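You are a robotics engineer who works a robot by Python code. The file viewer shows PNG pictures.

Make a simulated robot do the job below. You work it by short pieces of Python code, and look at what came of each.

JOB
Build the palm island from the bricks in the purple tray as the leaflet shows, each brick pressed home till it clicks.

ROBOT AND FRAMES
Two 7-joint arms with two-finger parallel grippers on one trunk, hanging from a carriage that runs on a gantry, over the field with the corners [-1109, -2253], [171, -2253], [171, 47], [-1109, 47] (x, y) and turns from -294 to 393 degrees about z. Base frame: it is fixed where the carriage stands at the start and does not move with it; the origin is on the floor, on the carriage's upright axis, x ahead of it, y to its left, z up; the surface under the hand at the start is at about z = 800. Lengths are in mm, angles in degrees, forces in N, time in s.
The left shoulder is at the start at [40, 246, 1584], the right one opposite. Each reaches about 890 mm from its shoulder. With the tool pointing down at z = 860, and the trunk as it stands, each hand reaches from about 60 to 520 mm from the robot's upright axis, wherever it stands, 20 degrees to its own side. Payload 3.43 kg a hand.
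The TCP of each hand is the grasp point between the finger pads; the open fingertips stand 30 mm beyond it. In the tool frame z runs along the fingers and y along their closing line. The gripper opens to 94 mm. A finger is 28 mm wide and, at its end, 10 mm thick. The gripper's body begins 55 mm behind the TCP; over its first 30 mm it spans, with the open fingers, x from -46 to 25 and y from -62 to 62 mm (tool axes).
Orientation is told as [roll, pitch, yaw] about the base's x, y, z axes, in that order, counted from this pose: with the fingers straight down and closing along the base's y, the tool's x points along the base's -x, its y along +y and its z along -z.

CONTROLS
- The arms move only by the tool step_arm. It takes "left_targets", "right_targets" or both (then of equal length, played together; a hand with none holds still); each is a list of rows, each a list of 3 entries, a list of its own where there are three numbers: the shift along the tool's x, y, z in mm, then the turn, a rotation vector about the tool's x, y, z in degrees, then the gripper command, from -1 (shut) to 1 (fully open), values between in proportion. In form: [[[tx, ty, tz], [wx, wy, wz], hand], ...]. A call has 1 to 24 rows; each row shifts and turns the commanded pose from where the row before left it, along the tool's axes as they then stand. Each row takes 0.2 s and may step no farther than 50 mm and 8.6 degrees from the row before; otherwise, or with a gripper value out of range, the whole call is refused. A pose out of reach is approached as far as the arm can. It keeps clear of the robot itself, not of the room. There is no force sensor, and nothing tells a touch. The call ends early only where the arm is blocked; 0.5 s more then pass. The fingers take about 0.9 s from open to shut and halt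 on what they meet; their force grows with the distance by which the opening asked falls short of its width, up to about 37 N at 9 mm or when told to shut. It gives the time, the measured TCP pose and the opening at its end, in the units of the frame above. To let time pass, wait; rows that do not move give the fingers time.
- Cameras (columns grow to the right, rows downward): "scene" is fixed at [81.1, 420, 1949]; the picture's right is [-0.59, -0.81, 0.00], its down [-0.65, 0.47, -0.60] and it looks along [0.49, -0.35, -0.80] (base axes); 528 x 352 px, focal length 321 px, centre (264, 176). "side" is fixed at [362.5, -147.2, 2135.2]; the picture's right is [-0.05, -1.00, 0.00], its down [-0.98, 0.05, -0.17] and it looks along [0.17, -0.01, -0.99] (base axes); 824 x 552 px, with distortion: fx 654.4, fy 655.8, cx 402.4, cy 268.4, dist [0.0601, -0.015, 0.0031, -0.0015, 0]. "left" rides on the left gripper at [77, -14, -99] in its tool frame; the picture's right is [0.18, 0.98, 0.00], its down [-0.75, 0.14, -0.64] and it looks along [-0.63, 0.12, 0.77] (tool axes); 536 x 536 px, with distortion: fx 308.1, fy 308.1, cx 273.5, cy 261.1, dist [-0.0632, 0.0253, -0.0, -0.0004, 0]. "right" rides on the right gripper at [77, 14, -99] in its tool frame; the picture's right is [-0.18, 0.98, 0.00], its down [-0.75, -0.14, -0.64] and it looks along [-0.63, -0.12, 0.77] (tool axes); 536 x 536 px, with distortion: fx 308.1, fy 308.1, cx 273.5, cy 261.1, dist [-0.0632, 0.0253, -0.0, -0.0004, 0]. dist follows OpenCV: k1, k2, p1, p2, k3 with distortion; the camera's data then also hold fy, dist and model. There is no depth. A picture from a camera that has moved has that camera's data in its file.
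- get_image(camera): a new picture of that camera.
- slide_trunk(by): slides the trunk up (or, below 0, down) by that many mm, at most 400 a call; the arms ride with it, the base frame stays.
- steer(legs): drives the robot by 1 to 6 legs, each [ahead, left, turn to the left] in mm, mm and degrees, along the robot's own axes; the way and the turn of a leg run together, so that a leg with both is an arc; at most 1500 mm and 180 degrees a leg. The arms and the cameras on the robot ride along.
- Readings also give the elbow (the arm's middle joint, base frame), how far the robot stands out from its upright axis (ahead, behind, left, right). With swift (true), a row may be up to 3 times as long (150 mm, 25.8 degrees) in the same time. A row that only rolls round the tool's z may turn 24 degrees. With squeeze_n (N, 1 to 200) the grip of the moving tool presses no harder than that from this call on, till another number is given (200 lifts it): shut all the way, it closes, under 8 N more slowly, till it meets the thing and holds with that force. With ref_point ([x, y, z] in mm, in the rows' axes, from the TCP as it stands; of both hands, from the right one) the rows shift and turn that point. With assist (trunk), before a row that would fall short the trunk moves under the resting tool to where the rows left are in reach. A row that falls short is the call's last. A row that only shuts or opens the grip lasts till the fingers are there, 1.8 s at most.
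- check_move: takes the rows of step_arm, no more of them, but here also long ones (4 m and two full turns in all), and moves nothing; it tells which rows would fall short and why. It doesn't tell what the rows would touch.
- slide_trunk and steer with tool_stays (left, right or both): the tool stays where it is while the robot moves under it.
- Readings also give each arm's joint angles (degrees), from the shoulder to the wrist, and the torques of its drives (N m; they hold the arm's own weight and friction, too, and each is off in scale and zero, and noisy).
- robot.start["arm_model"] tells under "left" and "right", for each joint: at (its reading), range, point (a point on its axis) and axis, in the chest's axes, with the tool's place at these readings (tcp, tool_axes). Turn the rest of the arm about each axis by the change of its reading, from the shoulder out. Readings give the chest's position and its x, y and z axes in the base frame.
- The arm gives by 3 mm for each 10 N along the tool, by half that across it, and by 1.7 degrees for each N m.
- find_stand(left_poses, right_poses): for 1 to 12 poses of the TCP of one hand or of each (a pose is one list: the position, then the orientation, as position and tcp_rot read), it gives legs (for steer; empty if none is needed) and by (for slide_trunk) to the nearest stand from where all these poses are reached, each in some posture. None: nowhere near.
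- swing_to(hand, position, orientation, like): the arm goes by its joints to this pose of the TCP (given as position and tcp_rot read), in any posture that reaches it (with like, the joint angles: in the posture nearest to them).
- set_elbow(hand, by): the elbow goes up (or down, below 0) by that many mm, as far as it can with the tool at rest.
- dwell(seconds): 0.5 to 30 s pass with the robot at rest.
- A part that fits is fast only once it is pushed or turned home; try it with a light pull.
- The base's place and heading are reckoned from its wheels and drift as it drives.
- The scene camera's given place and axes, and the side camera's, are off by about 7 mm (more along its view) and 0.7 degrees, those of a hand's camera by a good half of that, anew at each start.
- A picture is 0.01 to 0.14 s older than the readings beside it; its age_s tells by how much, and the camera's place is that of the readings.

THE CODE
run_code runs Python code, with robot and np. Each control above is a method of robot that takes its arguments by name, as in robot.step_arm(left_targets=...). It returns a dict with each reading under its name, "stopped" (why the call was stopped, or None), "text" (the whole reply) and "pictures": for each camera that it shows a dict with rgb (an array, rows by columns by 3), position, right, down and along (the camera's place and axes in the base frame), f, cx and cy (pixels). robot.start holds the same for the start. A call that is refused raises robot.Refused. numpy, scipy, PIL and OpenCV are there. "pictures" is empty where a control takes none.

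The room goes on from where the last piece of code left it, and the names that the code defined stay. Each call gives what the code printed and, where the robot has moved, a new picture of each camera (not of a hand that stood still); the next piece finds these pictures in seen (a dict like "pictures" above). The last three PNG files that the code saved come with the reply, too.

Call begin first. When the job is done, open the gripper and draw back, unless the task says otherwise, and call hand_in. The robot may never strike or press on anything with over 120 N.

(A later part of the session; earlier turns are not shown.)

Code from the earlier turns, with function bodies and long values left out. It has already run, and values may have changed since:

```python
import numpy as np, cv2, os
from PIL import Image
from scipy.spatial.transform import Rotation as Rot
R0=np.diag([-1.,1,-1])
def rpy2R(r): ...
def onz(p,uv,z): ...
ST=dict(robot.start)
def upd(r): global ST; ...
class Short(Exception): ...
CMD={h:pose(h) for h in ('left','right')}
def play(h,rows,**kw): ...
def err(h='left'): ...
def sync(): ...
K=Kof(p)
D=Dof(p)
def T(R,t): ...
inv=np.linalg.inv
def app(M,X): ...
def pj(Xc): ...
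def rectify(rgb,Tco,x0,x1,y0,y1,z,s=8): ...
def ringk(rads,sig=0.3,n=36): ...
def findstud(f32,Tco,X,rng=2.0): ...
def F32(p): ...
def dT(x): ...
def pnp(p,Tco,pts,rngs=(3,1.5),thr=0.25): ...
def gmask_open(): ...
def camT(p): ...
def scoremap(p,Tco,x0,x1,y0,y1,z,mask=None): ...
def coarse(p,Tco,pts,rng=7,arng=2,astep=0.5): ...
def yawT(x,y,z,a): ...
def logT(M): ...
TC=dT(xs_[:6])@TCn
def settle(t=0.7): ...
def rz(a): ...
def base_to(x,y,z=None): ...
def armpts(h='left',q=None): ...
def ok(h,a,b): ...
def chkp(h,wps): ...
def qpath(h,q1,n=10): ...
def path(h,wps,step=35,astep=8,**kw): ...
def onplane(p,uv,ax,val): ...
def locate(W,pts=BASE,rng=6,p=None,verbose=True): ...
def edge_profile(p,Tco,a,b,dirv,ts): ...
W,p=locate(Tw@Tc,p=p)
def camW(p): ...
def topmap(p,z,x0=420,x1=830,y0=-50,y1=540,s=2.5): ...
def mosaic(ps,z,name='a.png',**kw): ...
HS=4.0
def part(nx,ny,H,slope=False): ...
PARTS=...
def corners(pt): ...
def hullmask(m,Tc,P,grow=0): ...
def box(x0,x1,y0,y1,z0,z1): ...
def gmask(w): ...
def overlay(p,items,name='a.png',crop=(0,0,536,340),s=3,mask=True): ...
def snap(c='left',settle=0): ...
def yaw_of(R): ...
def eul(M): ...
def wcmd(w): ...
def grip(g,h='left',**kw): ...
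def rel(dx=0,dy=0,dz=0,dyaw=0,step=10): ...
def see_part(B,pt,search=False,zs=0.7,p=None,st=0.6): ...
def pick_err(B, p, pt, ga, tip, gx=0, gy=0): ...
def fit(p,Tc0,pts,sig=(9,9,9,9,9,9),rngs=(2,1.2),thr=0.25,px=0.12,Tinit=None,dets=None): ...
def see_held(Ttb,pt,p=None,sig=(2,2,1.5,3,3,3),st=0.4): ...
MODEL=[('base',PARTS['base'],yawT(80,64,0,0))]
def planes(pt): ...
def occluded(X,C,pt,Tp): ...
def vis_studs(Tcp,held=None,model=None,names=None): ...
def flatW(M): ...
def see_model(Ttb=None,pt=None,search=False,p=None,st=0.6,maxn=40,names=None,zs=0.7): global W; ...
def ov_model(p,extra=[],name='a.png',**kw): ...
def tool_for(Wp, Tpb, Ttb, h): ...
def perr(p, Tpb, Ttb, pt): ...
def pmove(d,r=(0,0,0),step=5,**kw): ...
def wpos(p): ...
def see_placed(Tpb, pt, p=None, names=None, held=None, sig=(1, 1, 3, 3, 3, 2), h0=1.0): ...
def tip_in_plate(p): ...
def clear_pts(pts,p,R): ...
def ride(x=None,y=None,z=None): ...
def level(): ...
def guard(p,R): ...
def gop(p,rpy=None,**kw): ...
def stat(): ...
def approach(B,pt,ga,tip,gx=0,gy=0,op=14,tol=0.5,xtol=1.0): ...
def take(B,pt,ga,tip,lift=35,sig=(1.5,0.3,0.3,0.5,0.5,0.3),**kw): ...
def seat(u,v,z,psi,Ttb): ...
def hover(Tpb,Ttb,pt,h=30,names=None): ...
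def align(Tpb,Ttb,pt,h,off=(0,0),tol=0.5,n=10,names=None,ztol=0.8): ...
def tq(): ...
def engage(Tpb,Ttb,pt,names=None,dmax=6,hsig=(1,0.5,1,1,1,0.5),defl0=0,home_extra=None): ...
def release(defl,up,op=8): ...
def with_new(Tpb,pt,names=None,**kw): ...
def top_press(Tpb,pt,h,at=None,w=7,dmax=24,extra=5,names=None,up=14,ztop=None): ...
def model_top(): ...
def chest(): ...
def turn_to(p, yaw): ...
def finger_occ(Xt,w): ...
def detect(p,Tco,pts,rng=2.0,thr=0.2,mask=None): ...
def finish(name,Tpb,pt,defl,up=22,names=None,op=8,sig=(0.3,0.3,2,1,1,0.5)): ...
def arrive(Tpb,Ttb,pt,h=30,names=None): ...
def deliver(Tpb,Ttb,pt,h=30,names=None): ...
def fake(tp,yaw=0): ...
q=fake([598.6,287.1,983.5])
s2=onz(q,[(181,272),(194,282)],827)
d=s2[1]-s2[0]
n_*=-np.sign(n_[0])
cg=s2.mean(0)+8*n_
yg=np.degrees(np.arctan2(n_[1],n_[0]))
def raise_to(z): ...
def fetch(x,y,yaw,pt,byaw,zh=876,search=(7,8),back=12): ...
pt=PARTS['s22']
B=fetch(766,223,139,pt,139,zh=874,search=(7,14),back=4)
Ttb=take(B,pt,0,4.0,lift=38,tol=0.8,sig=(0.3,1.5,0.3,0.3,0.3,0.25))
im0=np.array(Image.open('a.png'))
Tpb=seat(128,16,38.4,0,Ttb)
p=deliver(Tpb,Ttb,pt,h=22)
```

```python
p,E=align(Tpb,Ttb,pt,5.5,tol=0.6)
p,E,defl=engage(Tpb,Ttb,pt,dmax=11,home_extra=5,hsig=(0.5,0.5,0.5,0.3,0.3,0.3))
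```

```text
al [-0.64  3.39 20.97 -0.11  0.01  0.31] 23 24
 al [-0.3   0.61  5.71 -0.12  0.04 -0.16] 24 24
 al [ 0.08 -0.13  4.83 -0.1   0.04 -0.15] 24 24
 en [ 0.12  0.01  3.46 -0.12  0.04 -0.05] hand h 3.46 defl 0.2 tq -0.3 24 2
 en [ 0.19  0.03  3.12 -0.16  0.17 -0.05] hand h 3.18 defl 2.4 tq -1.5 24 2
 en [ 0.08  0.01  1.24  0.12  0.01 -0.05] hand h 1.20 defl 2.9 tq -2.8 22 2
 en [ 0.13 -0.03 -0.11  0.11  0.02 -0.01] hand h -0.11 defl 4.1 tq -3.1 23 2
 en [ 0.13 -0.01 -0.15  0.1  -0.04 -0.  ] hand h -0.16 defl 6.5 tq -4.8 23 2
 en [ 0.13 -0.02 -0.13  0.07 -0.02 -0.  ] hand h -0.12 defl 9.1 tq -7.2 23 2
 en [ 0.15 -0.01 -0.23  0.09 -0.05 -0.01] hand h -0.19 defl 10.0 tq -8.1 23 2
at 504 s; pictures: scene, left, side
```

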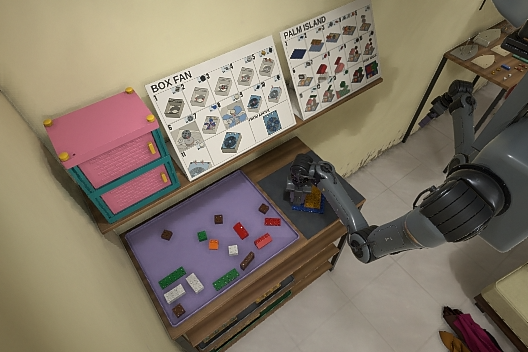

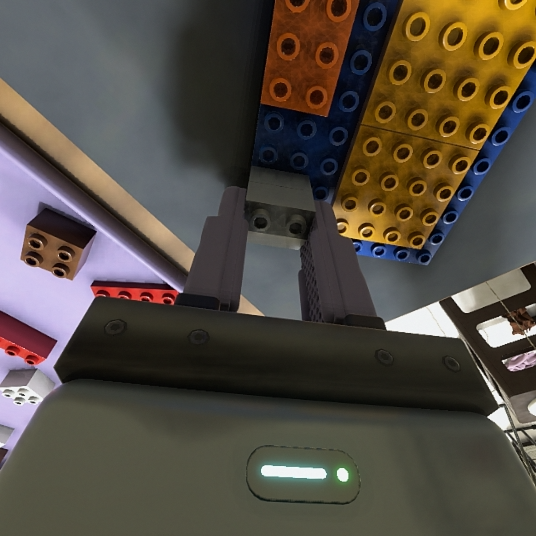

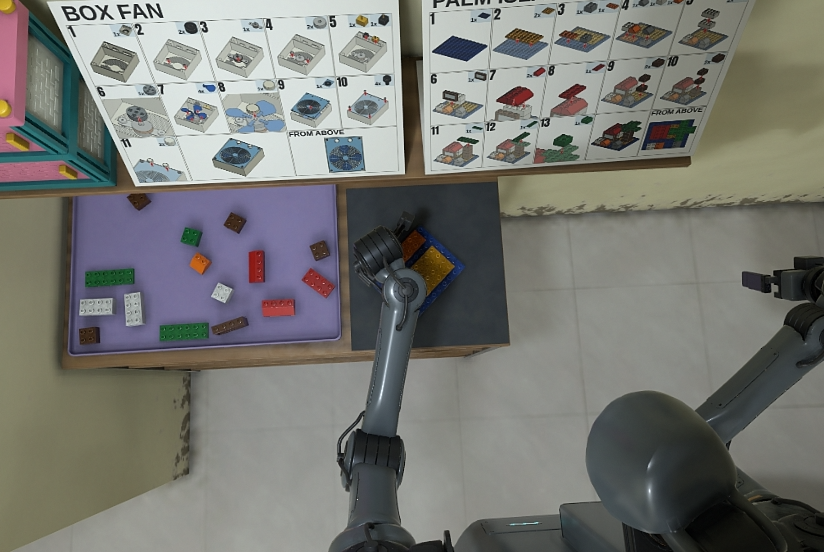

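```python
def unbend(dv=505):
    # trunk up, hand back down: same TCP height, less wrist bend
    p0=CMD['left'][0];dz=dv-(chest()[2]-p0[2])
    if dz>8:
        ride(z=chest()[2]+dz);q=CMD['left'][0];gop([q[0],q[1],p0[2]],step=10)
_rt=raise_to
def raise_to(z): _rt(z);unbend()
finish('grySl',Tpb,pt,defl,up=26)
pt=PARTS['b22']
B=fetch(553,220,-26,pt,-26,zh=884)
```

```text
placed [-0.   -0.1  -0.12 -0.24  0.    0.01] 2 2 sd [0.13 0.56 1.  ] ref 30
tcp [541.4 226.1 882.6] [-0.2, -0.2, -26.0] w 94.0 q [8.9, -2.9, 5.7, 88.4, -26.6, -97.6, -6.3] chest [67.9, -15.7, 1389.1] clear [ 74. 253.] t 524.3
[551.83 221.31 826.85] [ -0.     0.01 -27.46] 4 4 0.06
at 525 s; pictures: scene, right, left, side, b.png, a.png
```

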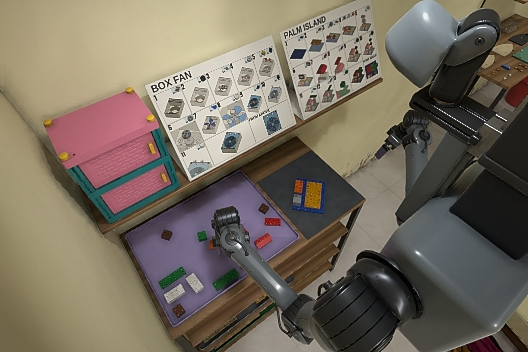

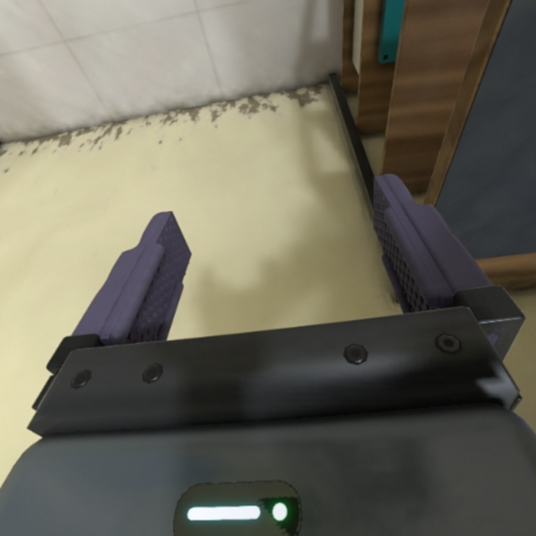

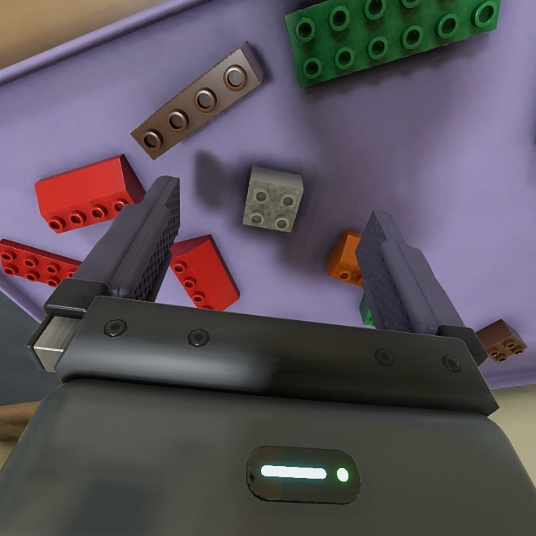

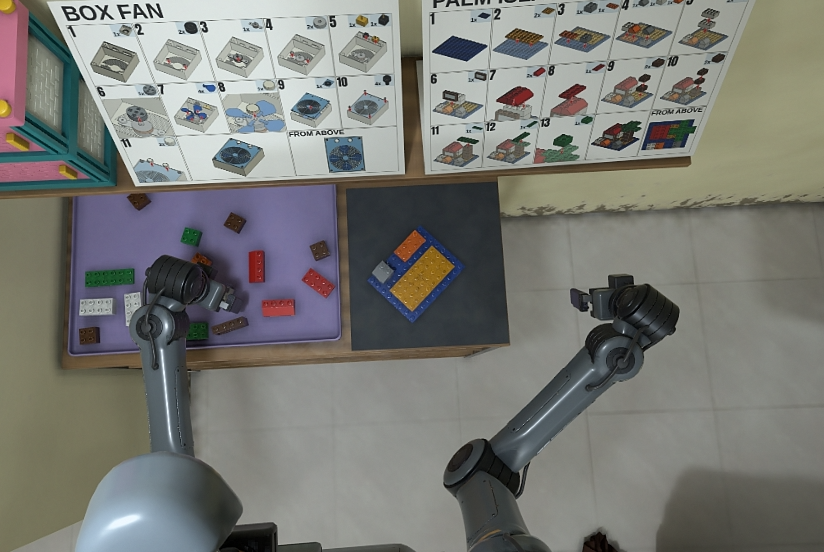

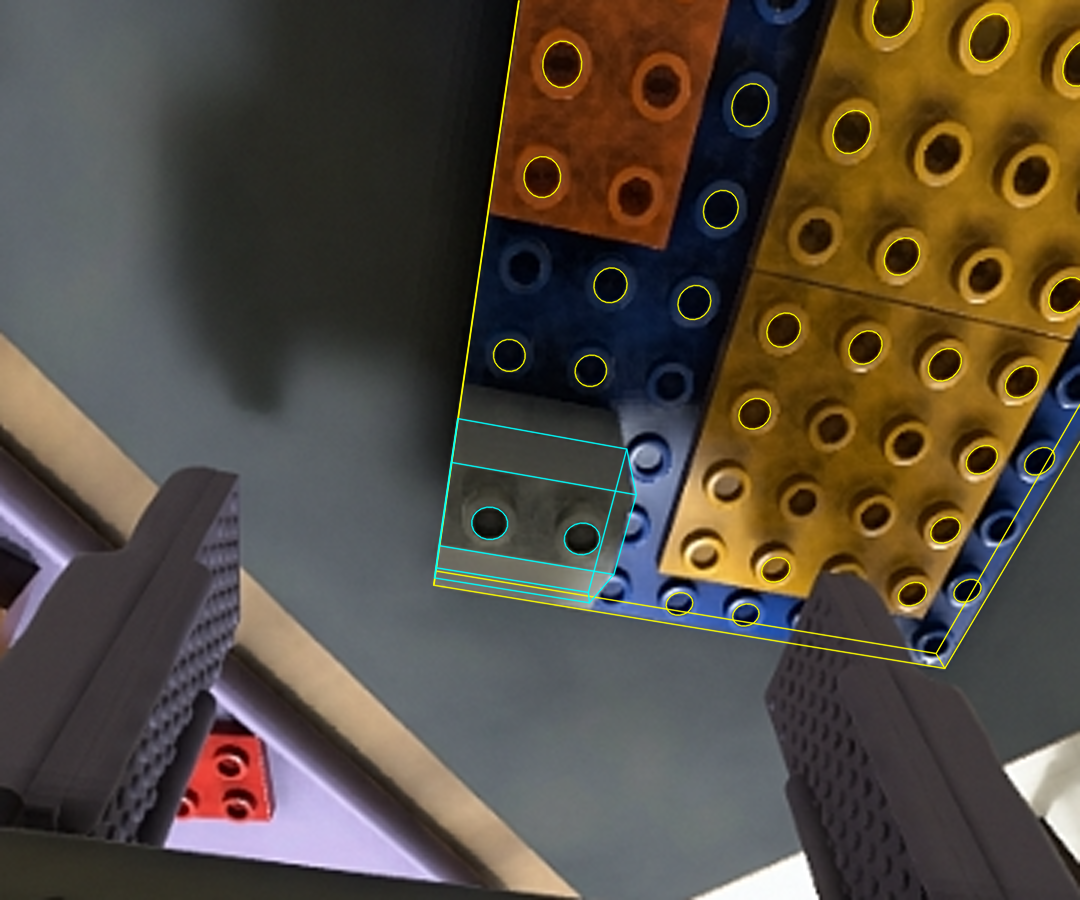

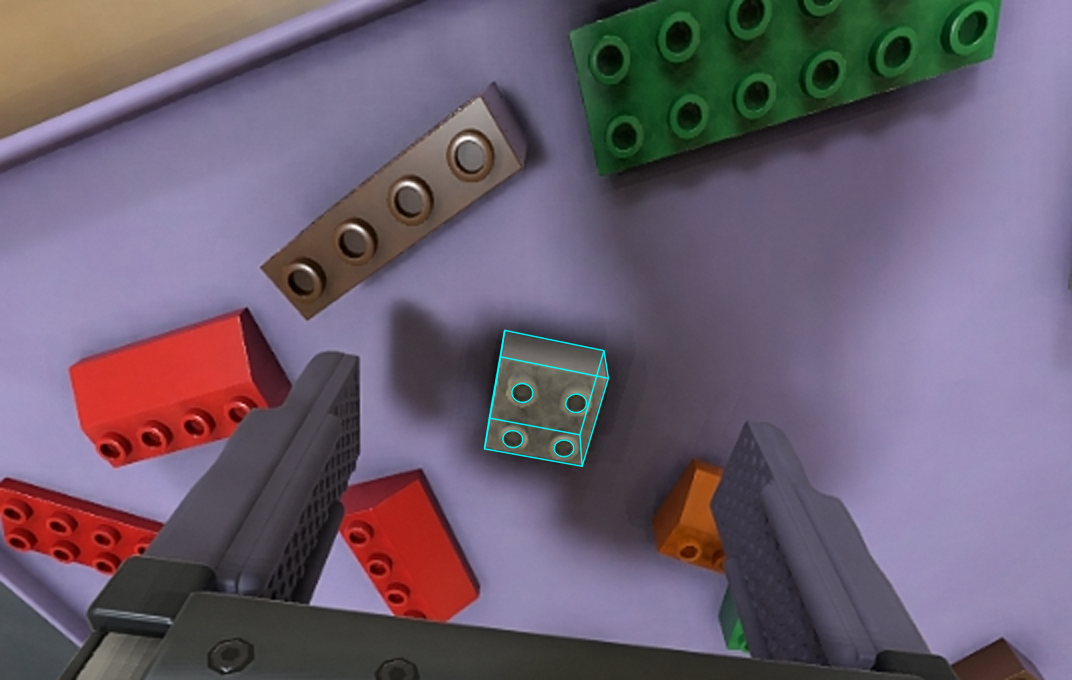

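```python
q=snap();qq=dict(fake([0,0,0]));M=camW(q);qq.update(position=M[:3,3],right=M[:3,0],down=M[:3,1],along=M[:3,2])
def ends(qq,a,b,z):
    s=onz(qq,[a,b],z);d=s[1]-s[0];return s.mean(0).round(1),round(np.degrees(np.arctan2(d[1],d[0])),1),round(np.linalg.norm(d),1)
print('win',ends(qq,(151,140),(235,77),846.4));print('redS2 studs',ends(qq,(56,224),(120,206),827.2));print('grnP2 row',ends(qq,(312,68),(484,13),814.4))
Ttb=take(B,pt,0,6.0,lift=40,tol=0.8);stat()
Image.open('a.png').save('b.png')
Tpb=seat(32,16,25.6,180,Ttb)
p=deliver(Tpb,Ttb,pt,h=24)
```

```text
win (array([483.9, 204.5, 846.4]), np.float64(106.4), np.float64(47.4))
redS2 studs (array([524.3, 111.2, 827.2]), np.float64(89.9), np.float64(47.3))
grnP2 row (array([486.4, 299.3, 814.4]), np.float64(90.9), np.float64(78.7))
 tip 29.2 d [ 10.13  -4.7  -19.25] -1.39 4 4 0.05 z 804.05
 tip 9.0 d [ -0.81   1.86 -20.69] -0.22 4 4 0.05 z 803.51
 tip 6.0 d [ 0.88 -0.81 -5.25] -0.1 4 4 0.04 z 803.35
 tip 6.0 d [-0.31  1.12  0.16] 0.28 4 4 0.06 z 802.56
 tip 6.0 d [0.6  0.57 0.25] 0.41 4 4 0.09 z 803.85
before [-0.33  0.71 12.55]
held: pos [-0.78 -0.05 12.69] rot [0.07 0.35 0.52] w 30.4 4 4 0.09 sd [0.17 0.04 0.23 0.32 0.31 0.16]
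held: pos [-0.69 -0.05 12.6 ] rot [0.5  0.85 0.59] w 30.4 4 4 0.12 sd [0.17 0.04 0.24 0.33 0.31 0.17]
tcp [552.7 221.  879.9] [-0.3, -0.3, -27.5] w 30.4 q [10.8, -2.4, 4.7, 85.4, -26.4, -96.5, -6.8] chest [67.8, -15.7, 1389.1] clear [ 63. 256.] t 539.2
tcp [ 637.9 -172.6  875.1] [-0.2, 0.2, -46.0] w 30.4 q [19.6, 0.7, 1.5, 69.9, -31.9, -89.7, -18.1] chest [114.8, -414.8, 1408.3] clear [ 19. 643.] t 548.5
model 37 37 0.13 [ 573.49 -174.27  811.5 ] [  0.02  -0.15 134.35]
E [ 3.88  0.76 25.54 -0.32 -0.9   0.24]
at 549 s; pictures: scene, right, left, side, b.png, a.png
```

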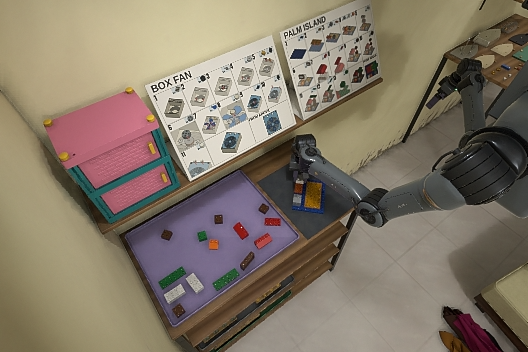

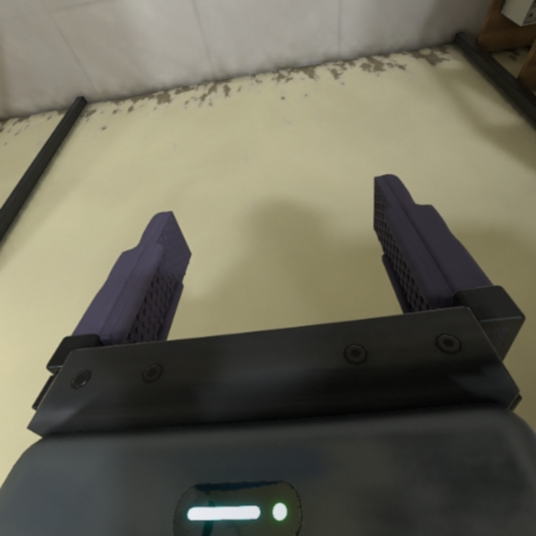

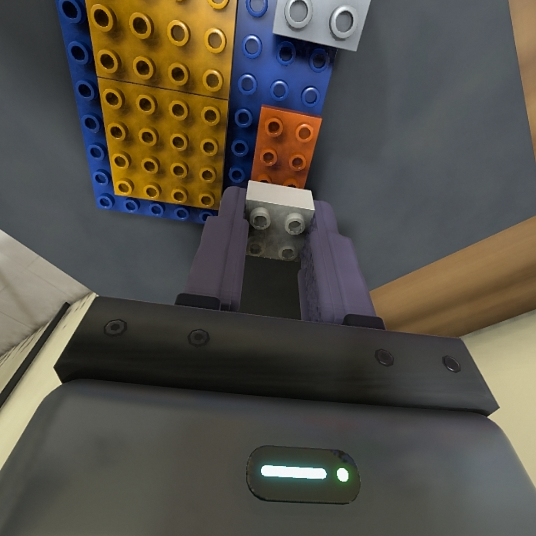

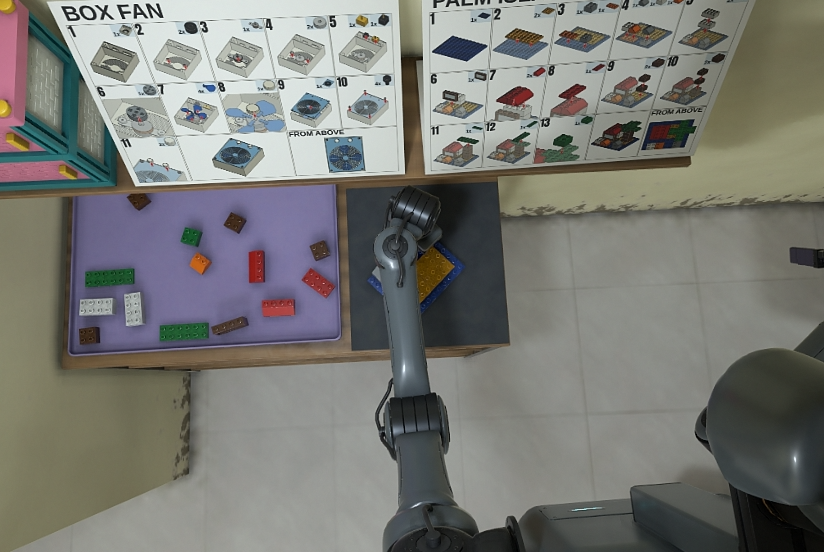

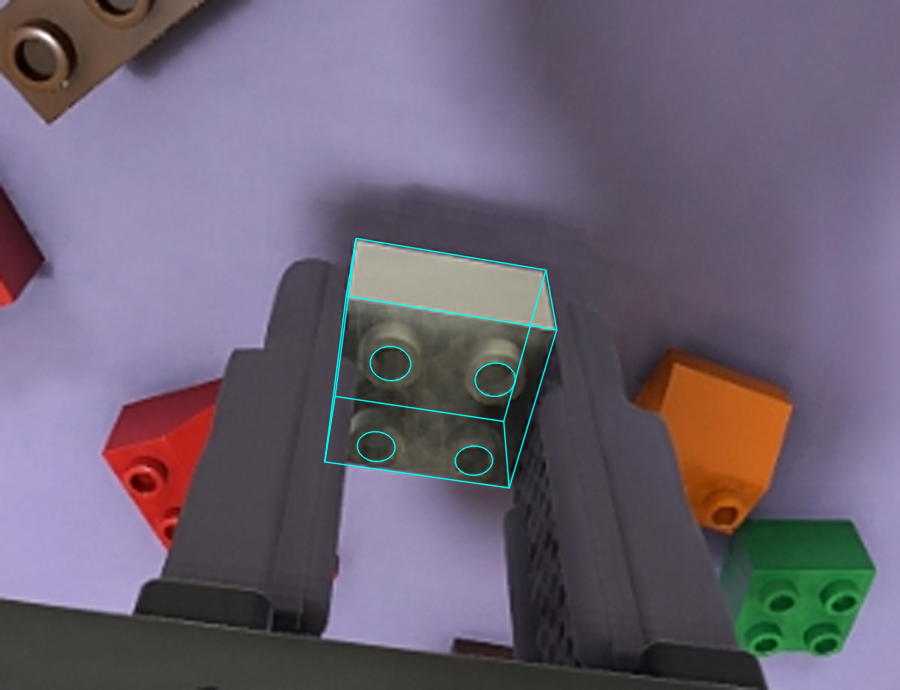

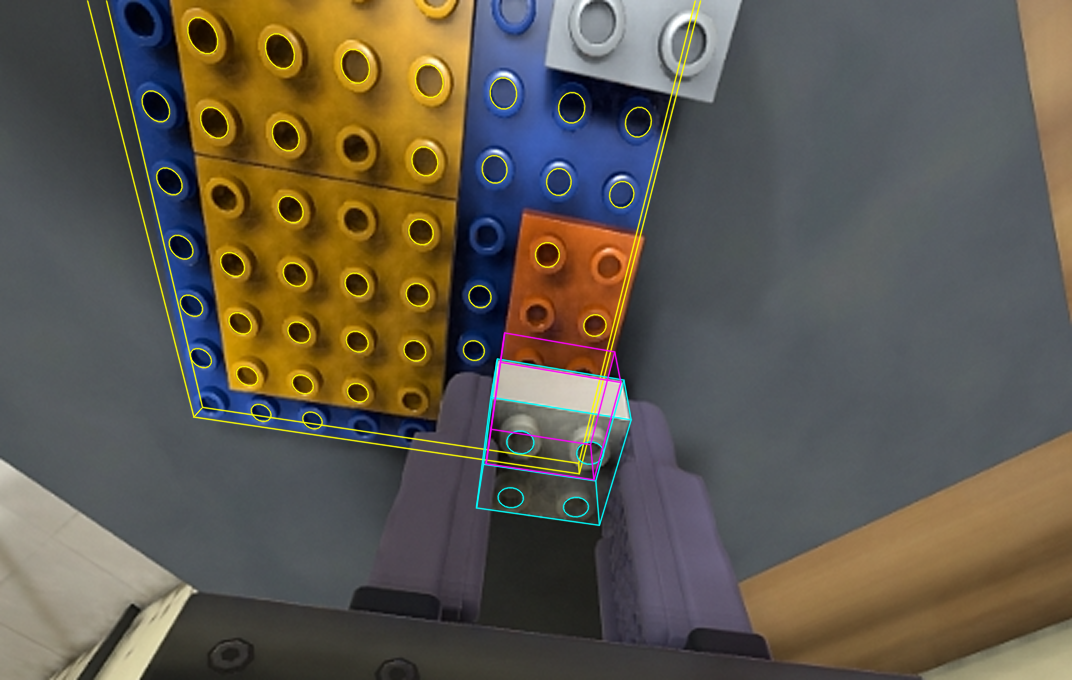

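```python
def square(Ttb):
    e=Rot.from_matrix(R0@Ttb[:3,:3]).as_euler('xyz',degrees=True)
    return T(R0@rz(np.round(e[2]/90)*90),Ttb[:3,3]*[1,0,1])
SQ=(1,1,0.3,0.15,0.15,0.15)
Ttb,p=see_held(square(Ttb),pt,p=p,sig=SQ)
def put(Tpb,Ttb,pt,dmax=11,extra=5,pre=None,names=None):
    if pre is not None: align(Tpb,Ttb,pt,pre[0],off=pre[1],tol=0.6,names=names); align(Tpb,Ttb,pt,5.8,off=np.array(pre[1])*0.4,tol=0.7,names=names)
    else: align(Tpb,Ttb,pt,5.5,tol=0.6,names=names)
    return engage(Tpb,Ttb,pt,dmax=dmax,home_extra=extra,hsig=(0.5,0.5,0.5,0.3,0.3,0.3),names=names)
p,E,defl=put(Tpb,Ttb,pt)
```

```text
held: pos [-0.86 -0.03 12.76] rot [-0.07  0.07  0.19] w 30.4 4 4 0.13 sd [0.16 0.04 0.22 0.14 0.14 0.11]
 al [ 3.37  0.92 25.3   0.31 -0.15 -0.17] 21 21
 al [-0.21 -0.9   5.74  0.26 -0.12 -0.14] 24 24
 al [-0.33 -0.84  5.76  0.27 -0.14 -0.16] 24 24
 al [-0.3  -0.81  5.72  0.26 -0.12  0.37] 22 23
 al [-0.52  0.55  4.72  0.25 -0.14 -0.15] 23 24
 al [ 0.05  0.05  5.52  0.2  -0.13 -0.13] 23 23
 en [-0.31 -0.02  3.5   0.32 -0.22 -0.11] hand h 3.80 defl 0.5 tq 0.1 21 4
 en [-0.4  -0.04  2.92  0.34 -0.21 -0.07] hand h 3.28 defl 2.5 tq -1.8 24 4
 en [-0.39 -0.06  1.09  0.39 -0.29 -0.06] hand h 1.47 defl 3.2 tq -2.4 21 4
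 en [-0.46 -0.03 -0.1   0.37  0.05 -0.11] hand h 0.27 defl 4.5 tq -3.4 23 4
 en [-0.41 -0.07 -0.11  0.4   0.2  -0.13] hand h 0.21 defl 6.9 tq -5.5 24 4
 en [-0.41 -0.11 -0.13  0.36  0.2  -0.12] hand h 0.18 defl 9.4 tq -7.1 24 4
 en [-0.42 -0.13 -0.14  0.28  0.28 -0.07] hand h 0.14 defl 10.3 tq -8.0 24 4
at 565 s; pictures: scene, left, side
```

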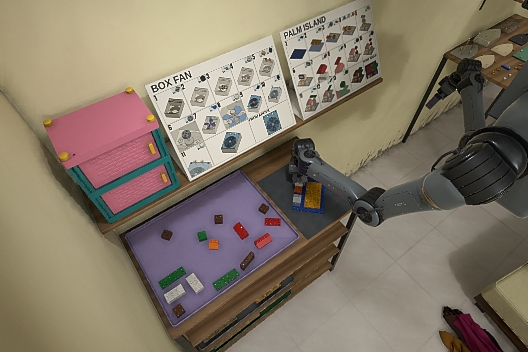

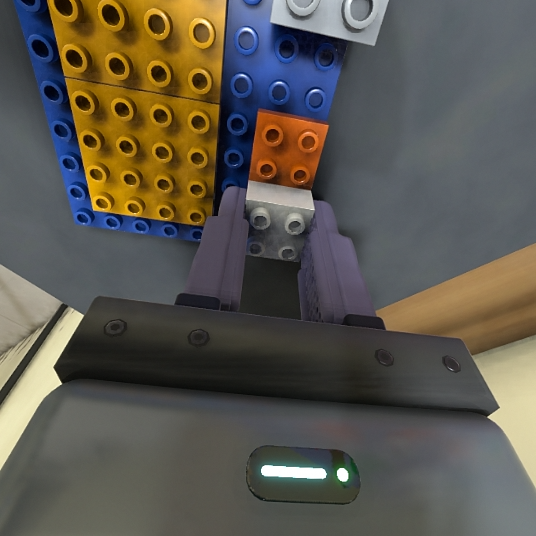

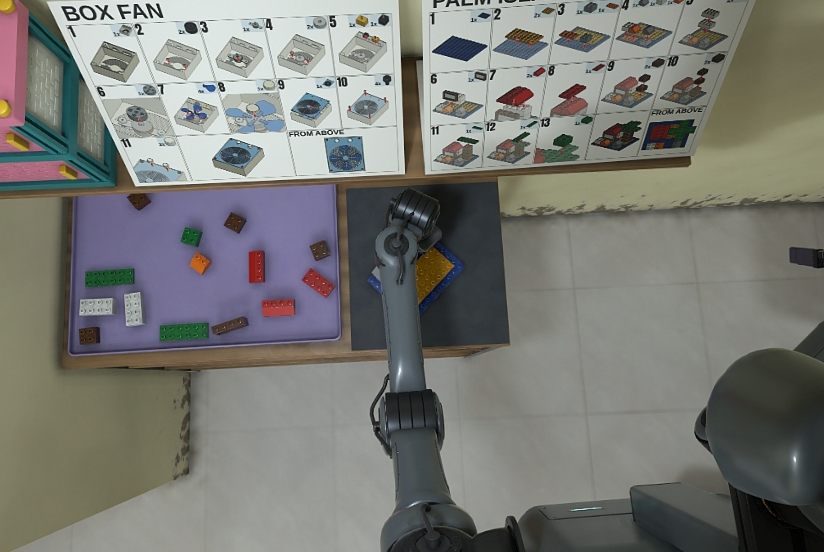

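```python
def boxdist(X,pt,Tp):
    x=app(inv(Tp),X);lo=np.array([-pt['nx']*8,-pt['ny']*8,-HS-pt['H']]);hi=np.array([pt['nx']*8,pt['ny']*8,0])
    return np.linalg.norm(np.maximum(0,np.maximum(lo-x,x-hi)),axis=1).min()
def finger_clear(p,R,w,extra=None):
    P=[[x,s*(w/2+y),z] for s in(-1,1) for x in(-14,-5,5,14) for y,z in((0,30),(5,30),(10,30),(0,20),(10,20),(0,10),(16,10),(0,0),(16,0),(0,-20),(16,-20),(0,-40),(16,-40))]
    P=np.array(P,float)
    if extra is not None: P=np.r_[P,extra]
    X=app(inv(flatW(W))@T(R,p),P)
    return min(boxdist(X,pt,Tp) for _,pt,Tp in MODEL)
def _rt(z):
    p0,R=CMD['left']
    if p0[0]>600:
        gop([p0[0],p0[1],max(p0[2],min(z,880))],step=12);p0=CMD['left'][0];p1=np.array([595,p0[1],p0[2]])
        c=min(finger_clear(p0+(p1-p0)*s,R,ST['left_gripper_width']) for s in np.linspace(0,1,8))
        if c<5: raise Short('back out by hand %.0f'%c)
        gop(p1,step=12);p0=CMD['left'][0]
    za=min(z,chest()[2]-505)
    if za>p0[2]+1: gop([p0[0],p0[1],za],step=12)
    dz=z-CMD['left'][0][2]
    if dz>3: ride(z=chest()[2]+dz)
finish('wh2',Tpb,pt,defl,up=26)
pt=PARTS['s22']
B=fetch(617,267,-40.4,pt,139.6,zh=878,search=(6,10))
```

```text
placed [-0.24 -0.13  0.27 -0.21  0.61  0.01] 4 4 sd [0.1  0.43 0.41] ref 27
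tcp [609.2 273.1 878.5] [-0.1, -0.2, -40.4] w 93.8 q [10.8, -2.7, 7.9, 85.6, -33.7, -97.1, -17.0] chest [133.8, 15.4, 1385.6] clear [ 17. 200.] t 583.4
[615.97 266.74 827.55] [ -0.     0.   142.53] 2 2 0.06
at 584 s; pictures: scene, right, left, side, b.png, a.png
```

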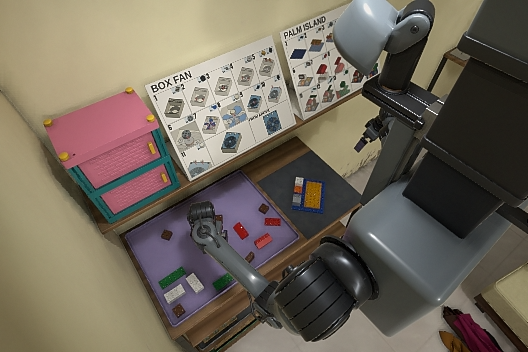

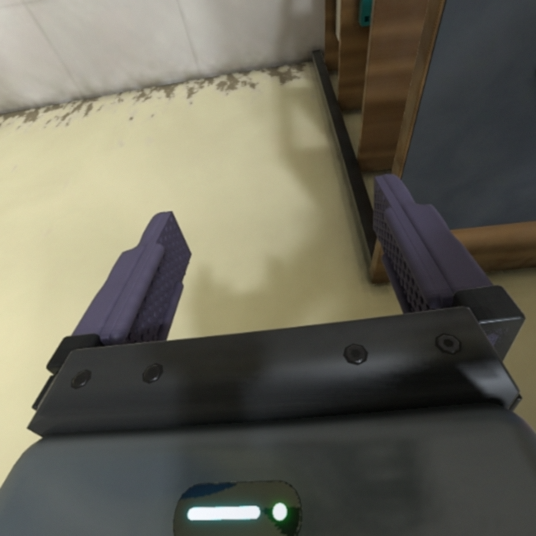

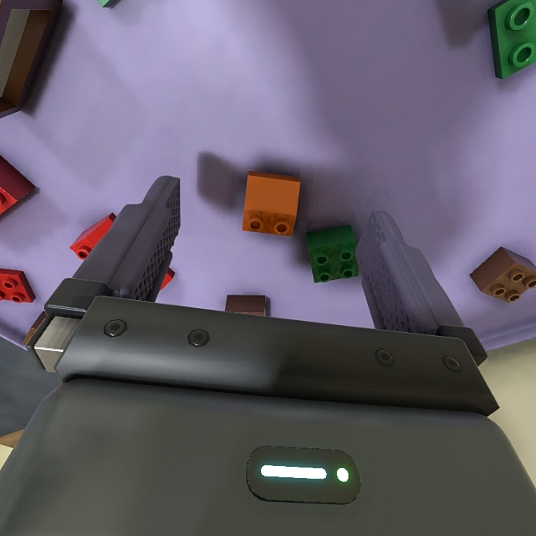

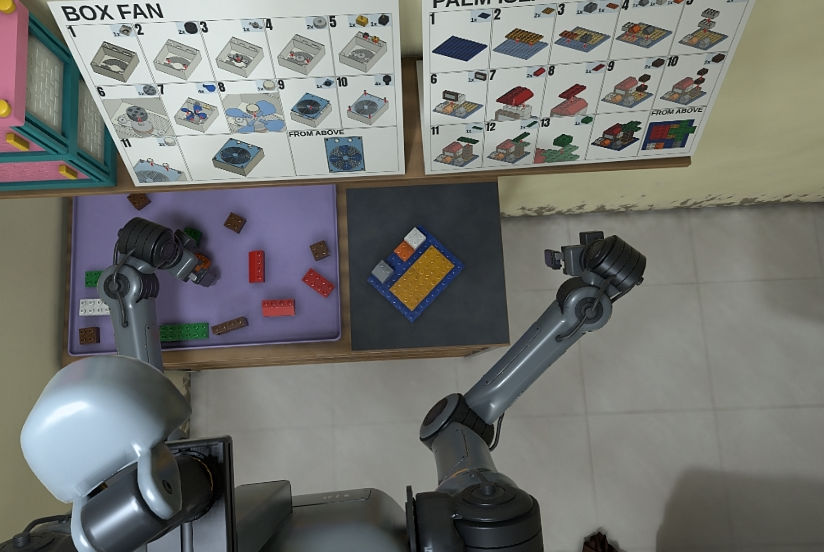

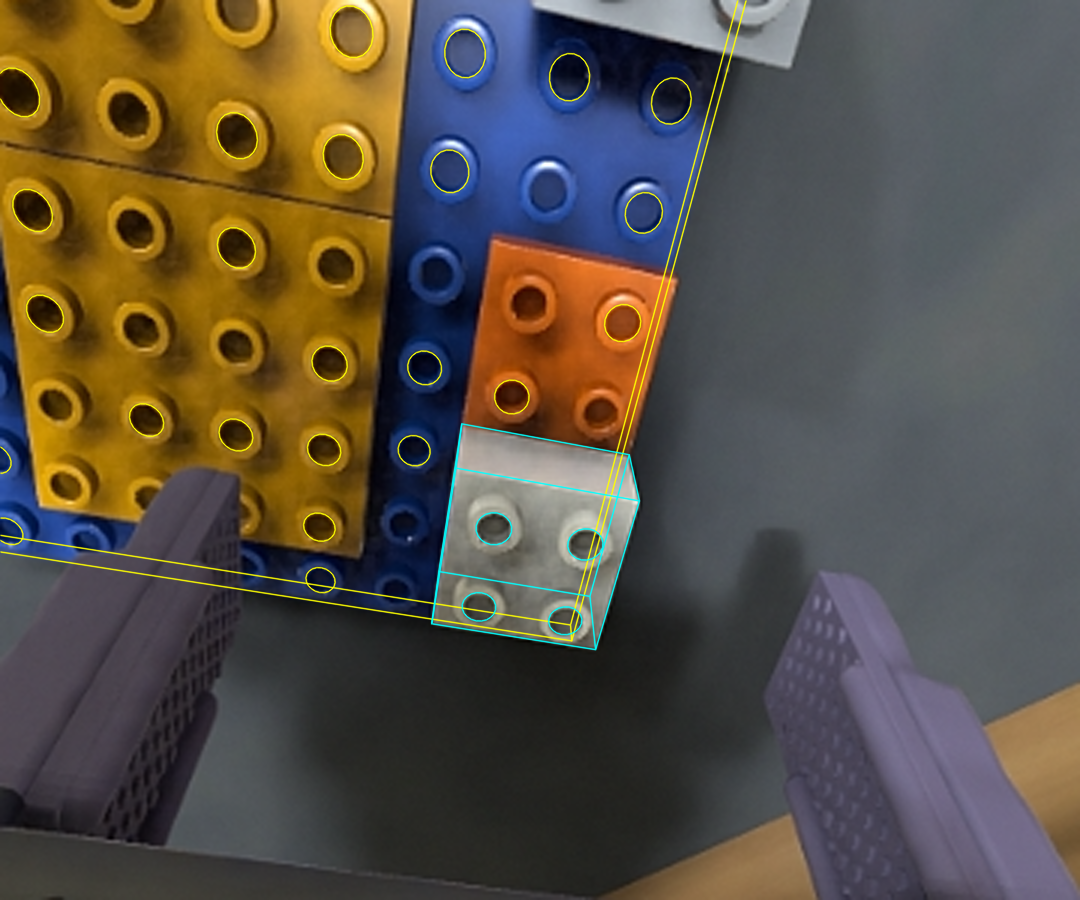

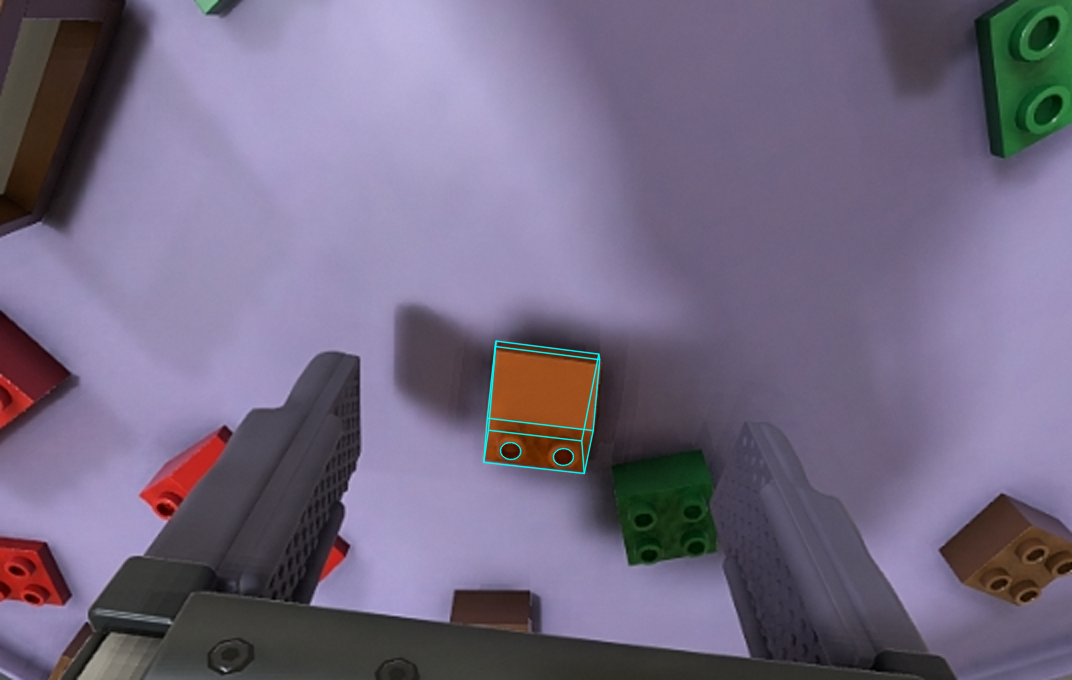

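```python
Ttb=take(B,pt,180,4.0,lift=39,tol=0.8,op=10,sig=(0.3,1.5,0.3,0.2,0.2,0.2));stat()
Image.open('a.png').save('b.png')
Tpb=seat(64,16,25.6,180,Ttb);print(eul(Tpb))
p=deliver(Tpb,Ttb,pt,h=29)
```

```text
tip 29.2 d [  8.7   -8.12 -14.6 ] 2.86 2 2 0.07 z 804.4
 tip 7.0 d [ -0.14   0.6  -23.15] -0.53 2 2 0.05 z 803.65
 tip 4.0 d [ 0.16  0.13 -2.18] 0.08 2 2 0.05 z 803.52
 tip 4.0 d [ 0.07  0.2  -0.04] 0.09 2 2 0.01 z 804.06
before [ 0.07  0.2  10.84]
held: pos [-0.15 -0.01 10.7 ] rot [ -0.    -0.   179.99] w 30.7 2 2 0.02 sd [0.17 0.05 0.22 0.19 0.2  0.18]
held: pos [-0.1   0.03 10.65] rot [ -0.01  -0.   179.99] w 30.7 2 2 0.03 sd [0.17 0.05 0.22 0.19 0.2  0.18]
tcp [615.8 268.8 879.2] [0.0, -0.1, -38.0] w 30.7 q [12.2, -2.3, 6.2, 83.8, -31.8, -96.6, -14.7] chest [133.7, 15.5, 1385.6] clear [ 17. 206.] t 595.3
[ 0.  0. -0.]
tcp [ 620.8 -153.8  877.3] [0.0, -0.1, -45.7] w 30.7 q [16.6, -0.4, 0.6, 74.3, -32.5, -91.0, -16.3] chest [113.7, -380.1, 1407.2] clear [ 18. 620.] t 605.3
model 38 38 0.09 [ 575.63 -174.05  812.59] [  0.13  -0.17 134.07]
E [-0.74  1.71 28.62 -0.14  0.27  0.22]
at 606 s; pictures: scene, right, left, side, b.png, a.png
```

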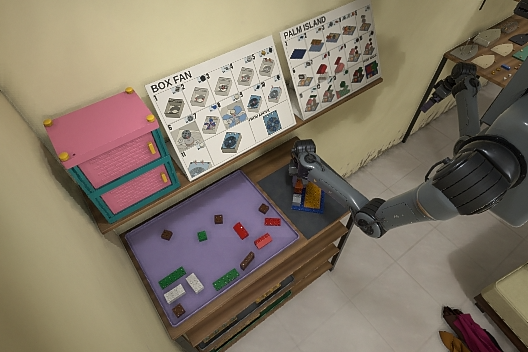

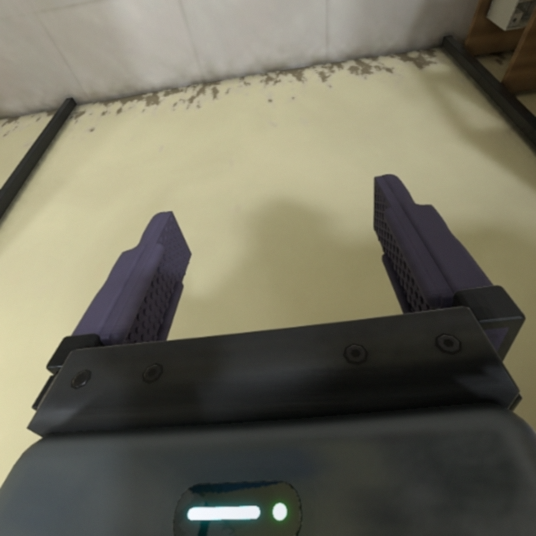

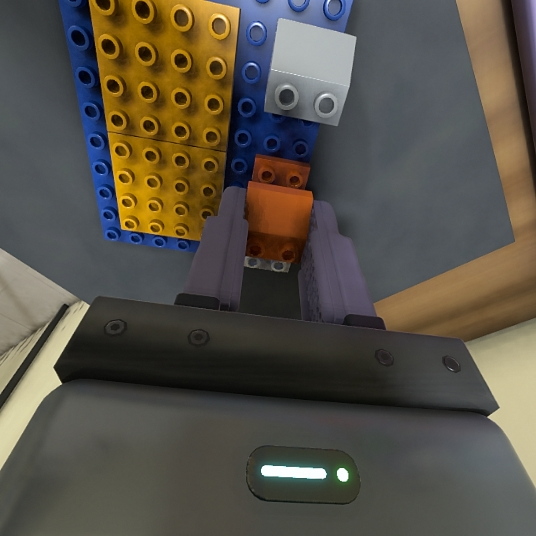

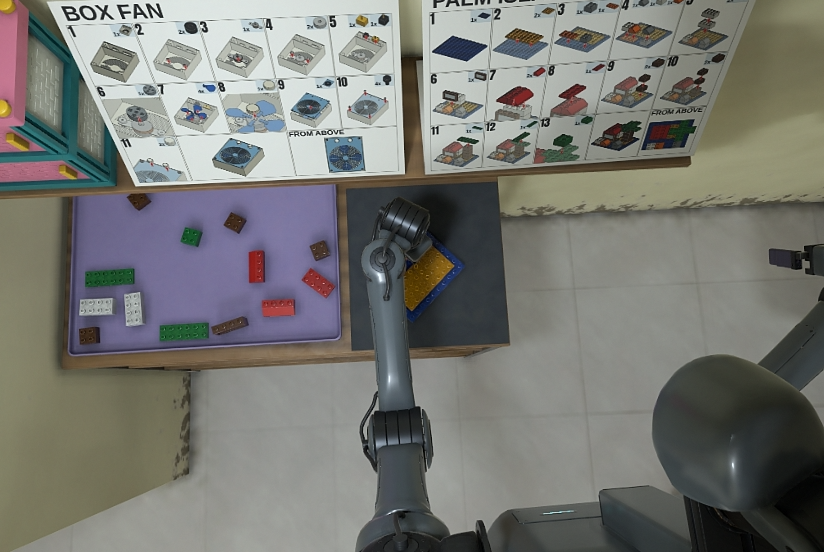

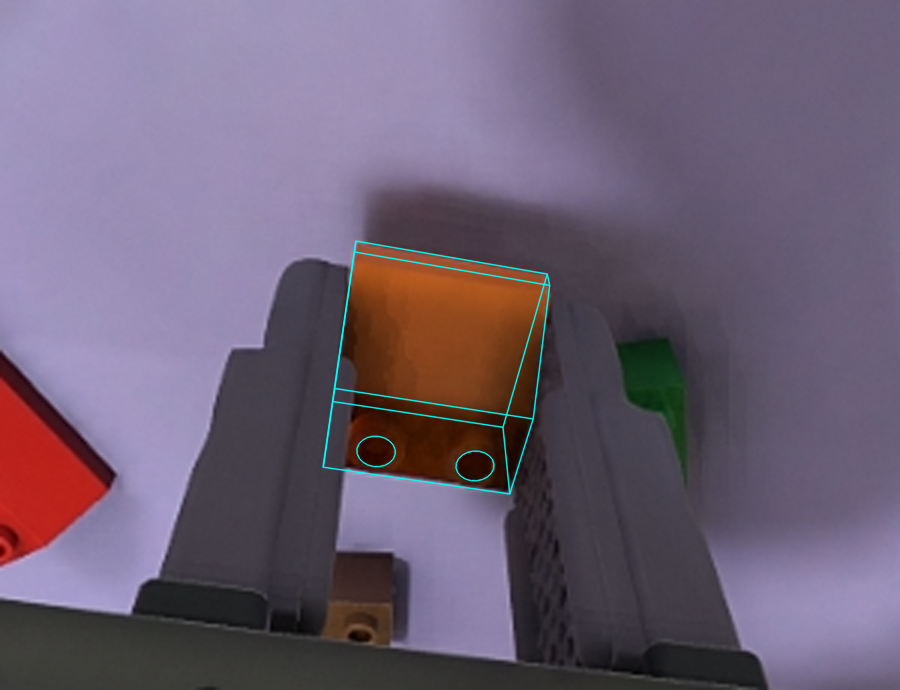

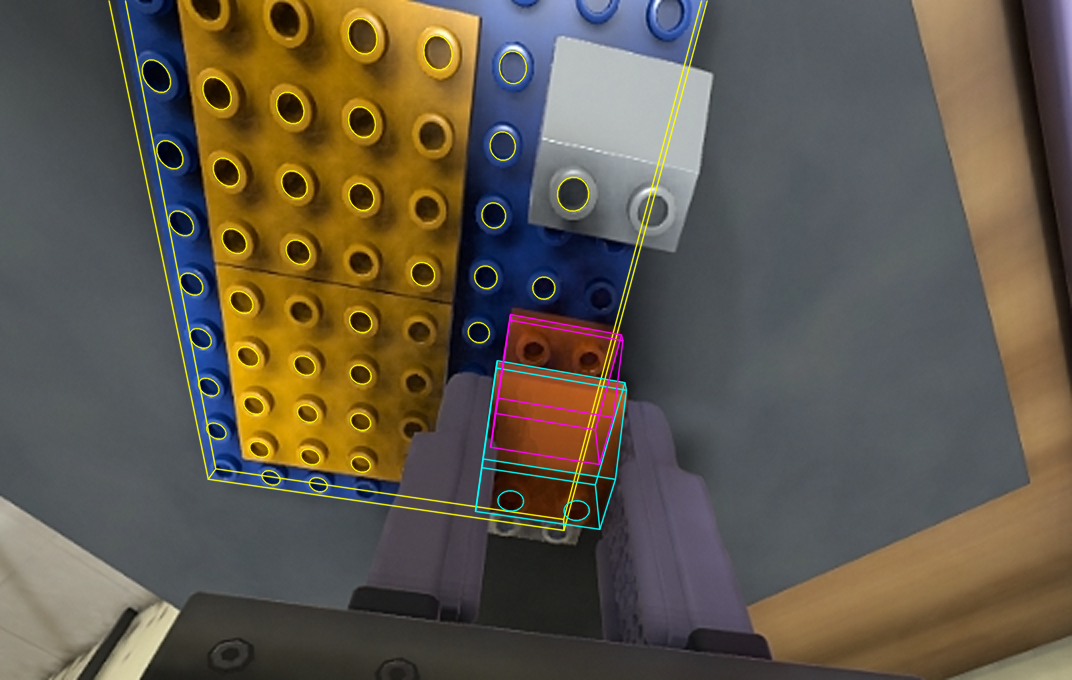

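```python
align(Tpb,Ttb,pt,22,off=(2,0),tol=0.8)
align(Tpb,Ttb,pt,15,off=(2,0),tol=1.0,n=2)
align(Tpb,Ttb,pt,5.8,off=(0.5,0),tol=0.6)
p,E,defl=engage(Tpb,Ttb,pt,dmax=11,home_extra=5,hsig=(0.5,0.5,0.5,0.3,0.3,0.3))
```

```text
al [-0.77  1.75 28.65 -0.16  0.26  0.22] 24 24
 al [ 2.26 -1.13 22.28 -0.08  0.24 -0.28] 22 22
 al [ 2.08 -0.04 23.25 -0.1   0.26 -0.28] 22 22
 al [ 1.11 -0.33 22.25 -0.12  0.26  0.22] 22 22
 al [ 2.1  -0.12 22.16 -0.1   0.26  0.21] 22 22
 al [ 2.11 -0.17 22.16 -0.08  0.25  0.23] 22 22
 al [ 1.82 -1.   13.83 -0.05  0.26 -0.29] 21 21
 al [ 1.67  0.03 13.82 -0.08  0.28 -0.28] 21 21
 al [ 1.65  0.01 13.85 -0.08  0.28 -0.27] 21 21
 al [0.06 0.7  5.41 0.05 0.22 0.19] 23 23
 al [ 1.18 -0.03  6.45 -0.    0.3   0.22] 23 23
 al [1.05 0.96 5.32 0.02 0.27 0.21] 23 23
 al [ 0.2  -0.17  6.36  0.    0.24 -0.32] 23 23
 en [-0.2  -0.09  3.28  0.03  0.27 -0.35] hand h 3.50 defl 0.2 tq -0.9 23 2
 en [-0.14 -0.13  2.86  0.24  0.16 -0.42] hand h 2.98 defl 2.2 tq -2.1 23 2
 en [-0.18 -0.13  0.6   0.18  0.14 -0.38] hand h 0.79 defl 2.5 tq -2.5 23 2
 en [-0.21 -0.13 -0.05  0.35  0.23 -0.38] hand h 0.15 defl 4.3 tq -4.1 23 2
 en [-0.17 -0.13 -0.01  0.37  0.22 -0.35] hand h 0.14 defl 6.8 tq -5.8 23 2
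 en [-0.14 -0.14  0.    0.35  0.24 -0.36] hand h 0.13 defl 9.3 tq -6.8 23 2
 en [-0.15 -0.13 -0.01  0.35  0.24 -0.36] hand h 0.12 defl 10.3 tq -7.6 23 2
at 628 s; pictures: scene, left, side
```

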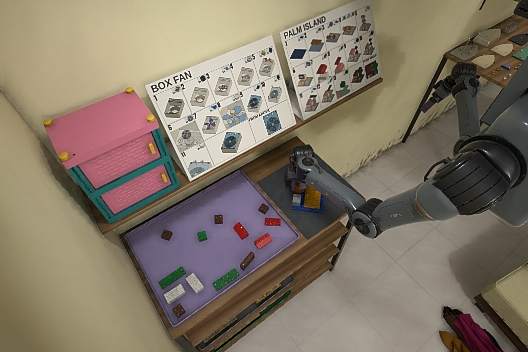

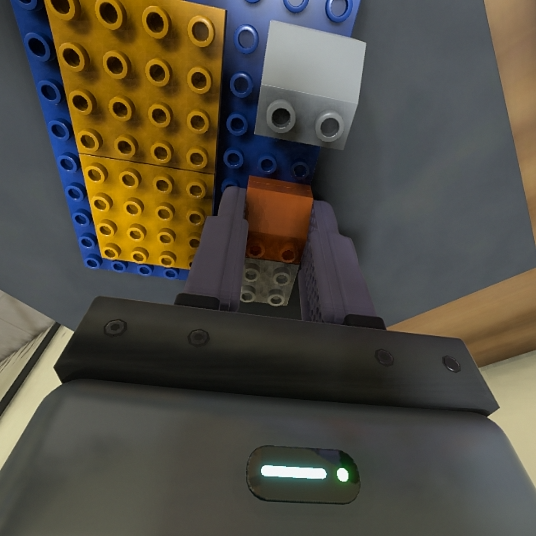

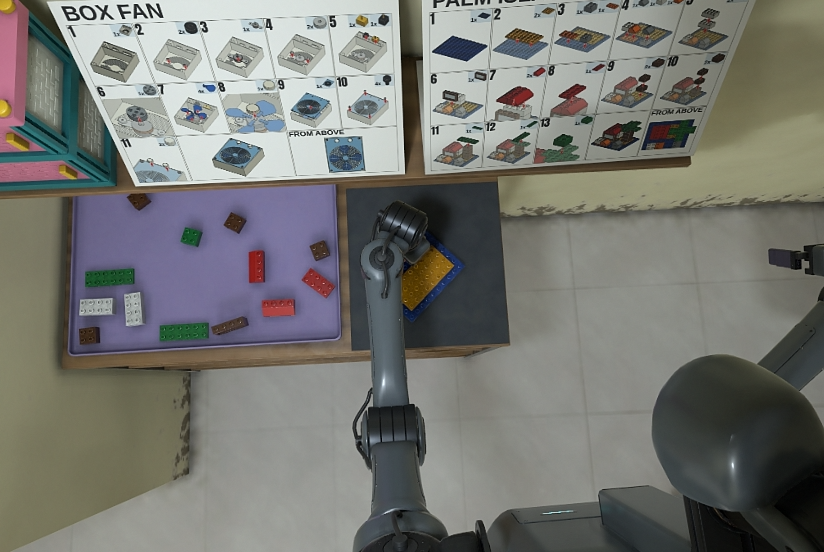

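```python
finish('orgSl',Tpb,pt,defl,up=28)
pt=PARTS['b24']
B=fetch(530,394.5,6,pt,6,zh=880)
```

```text
placed [ 0.01 -0.1   0.1  -0.08  0.    0.  ] 2 2 sd [0.12 0.55 1.  ] ref 28
tcp [517.4 391.8 879. ] [0.1, 0.0, 6.1] w 93.7 q [10.4, 1.3, 15.1, 86.1, -15.3, -96.6, 4.0] chest [46.9, 39.1, 1385.5] clear [97. 88.] t 646.7
[529.59 394.69 827.11] [0.02 0.01 5.32] 8 8 0.04
at 647 s; pictures: scene, right, left, side, b.png, a.png
```

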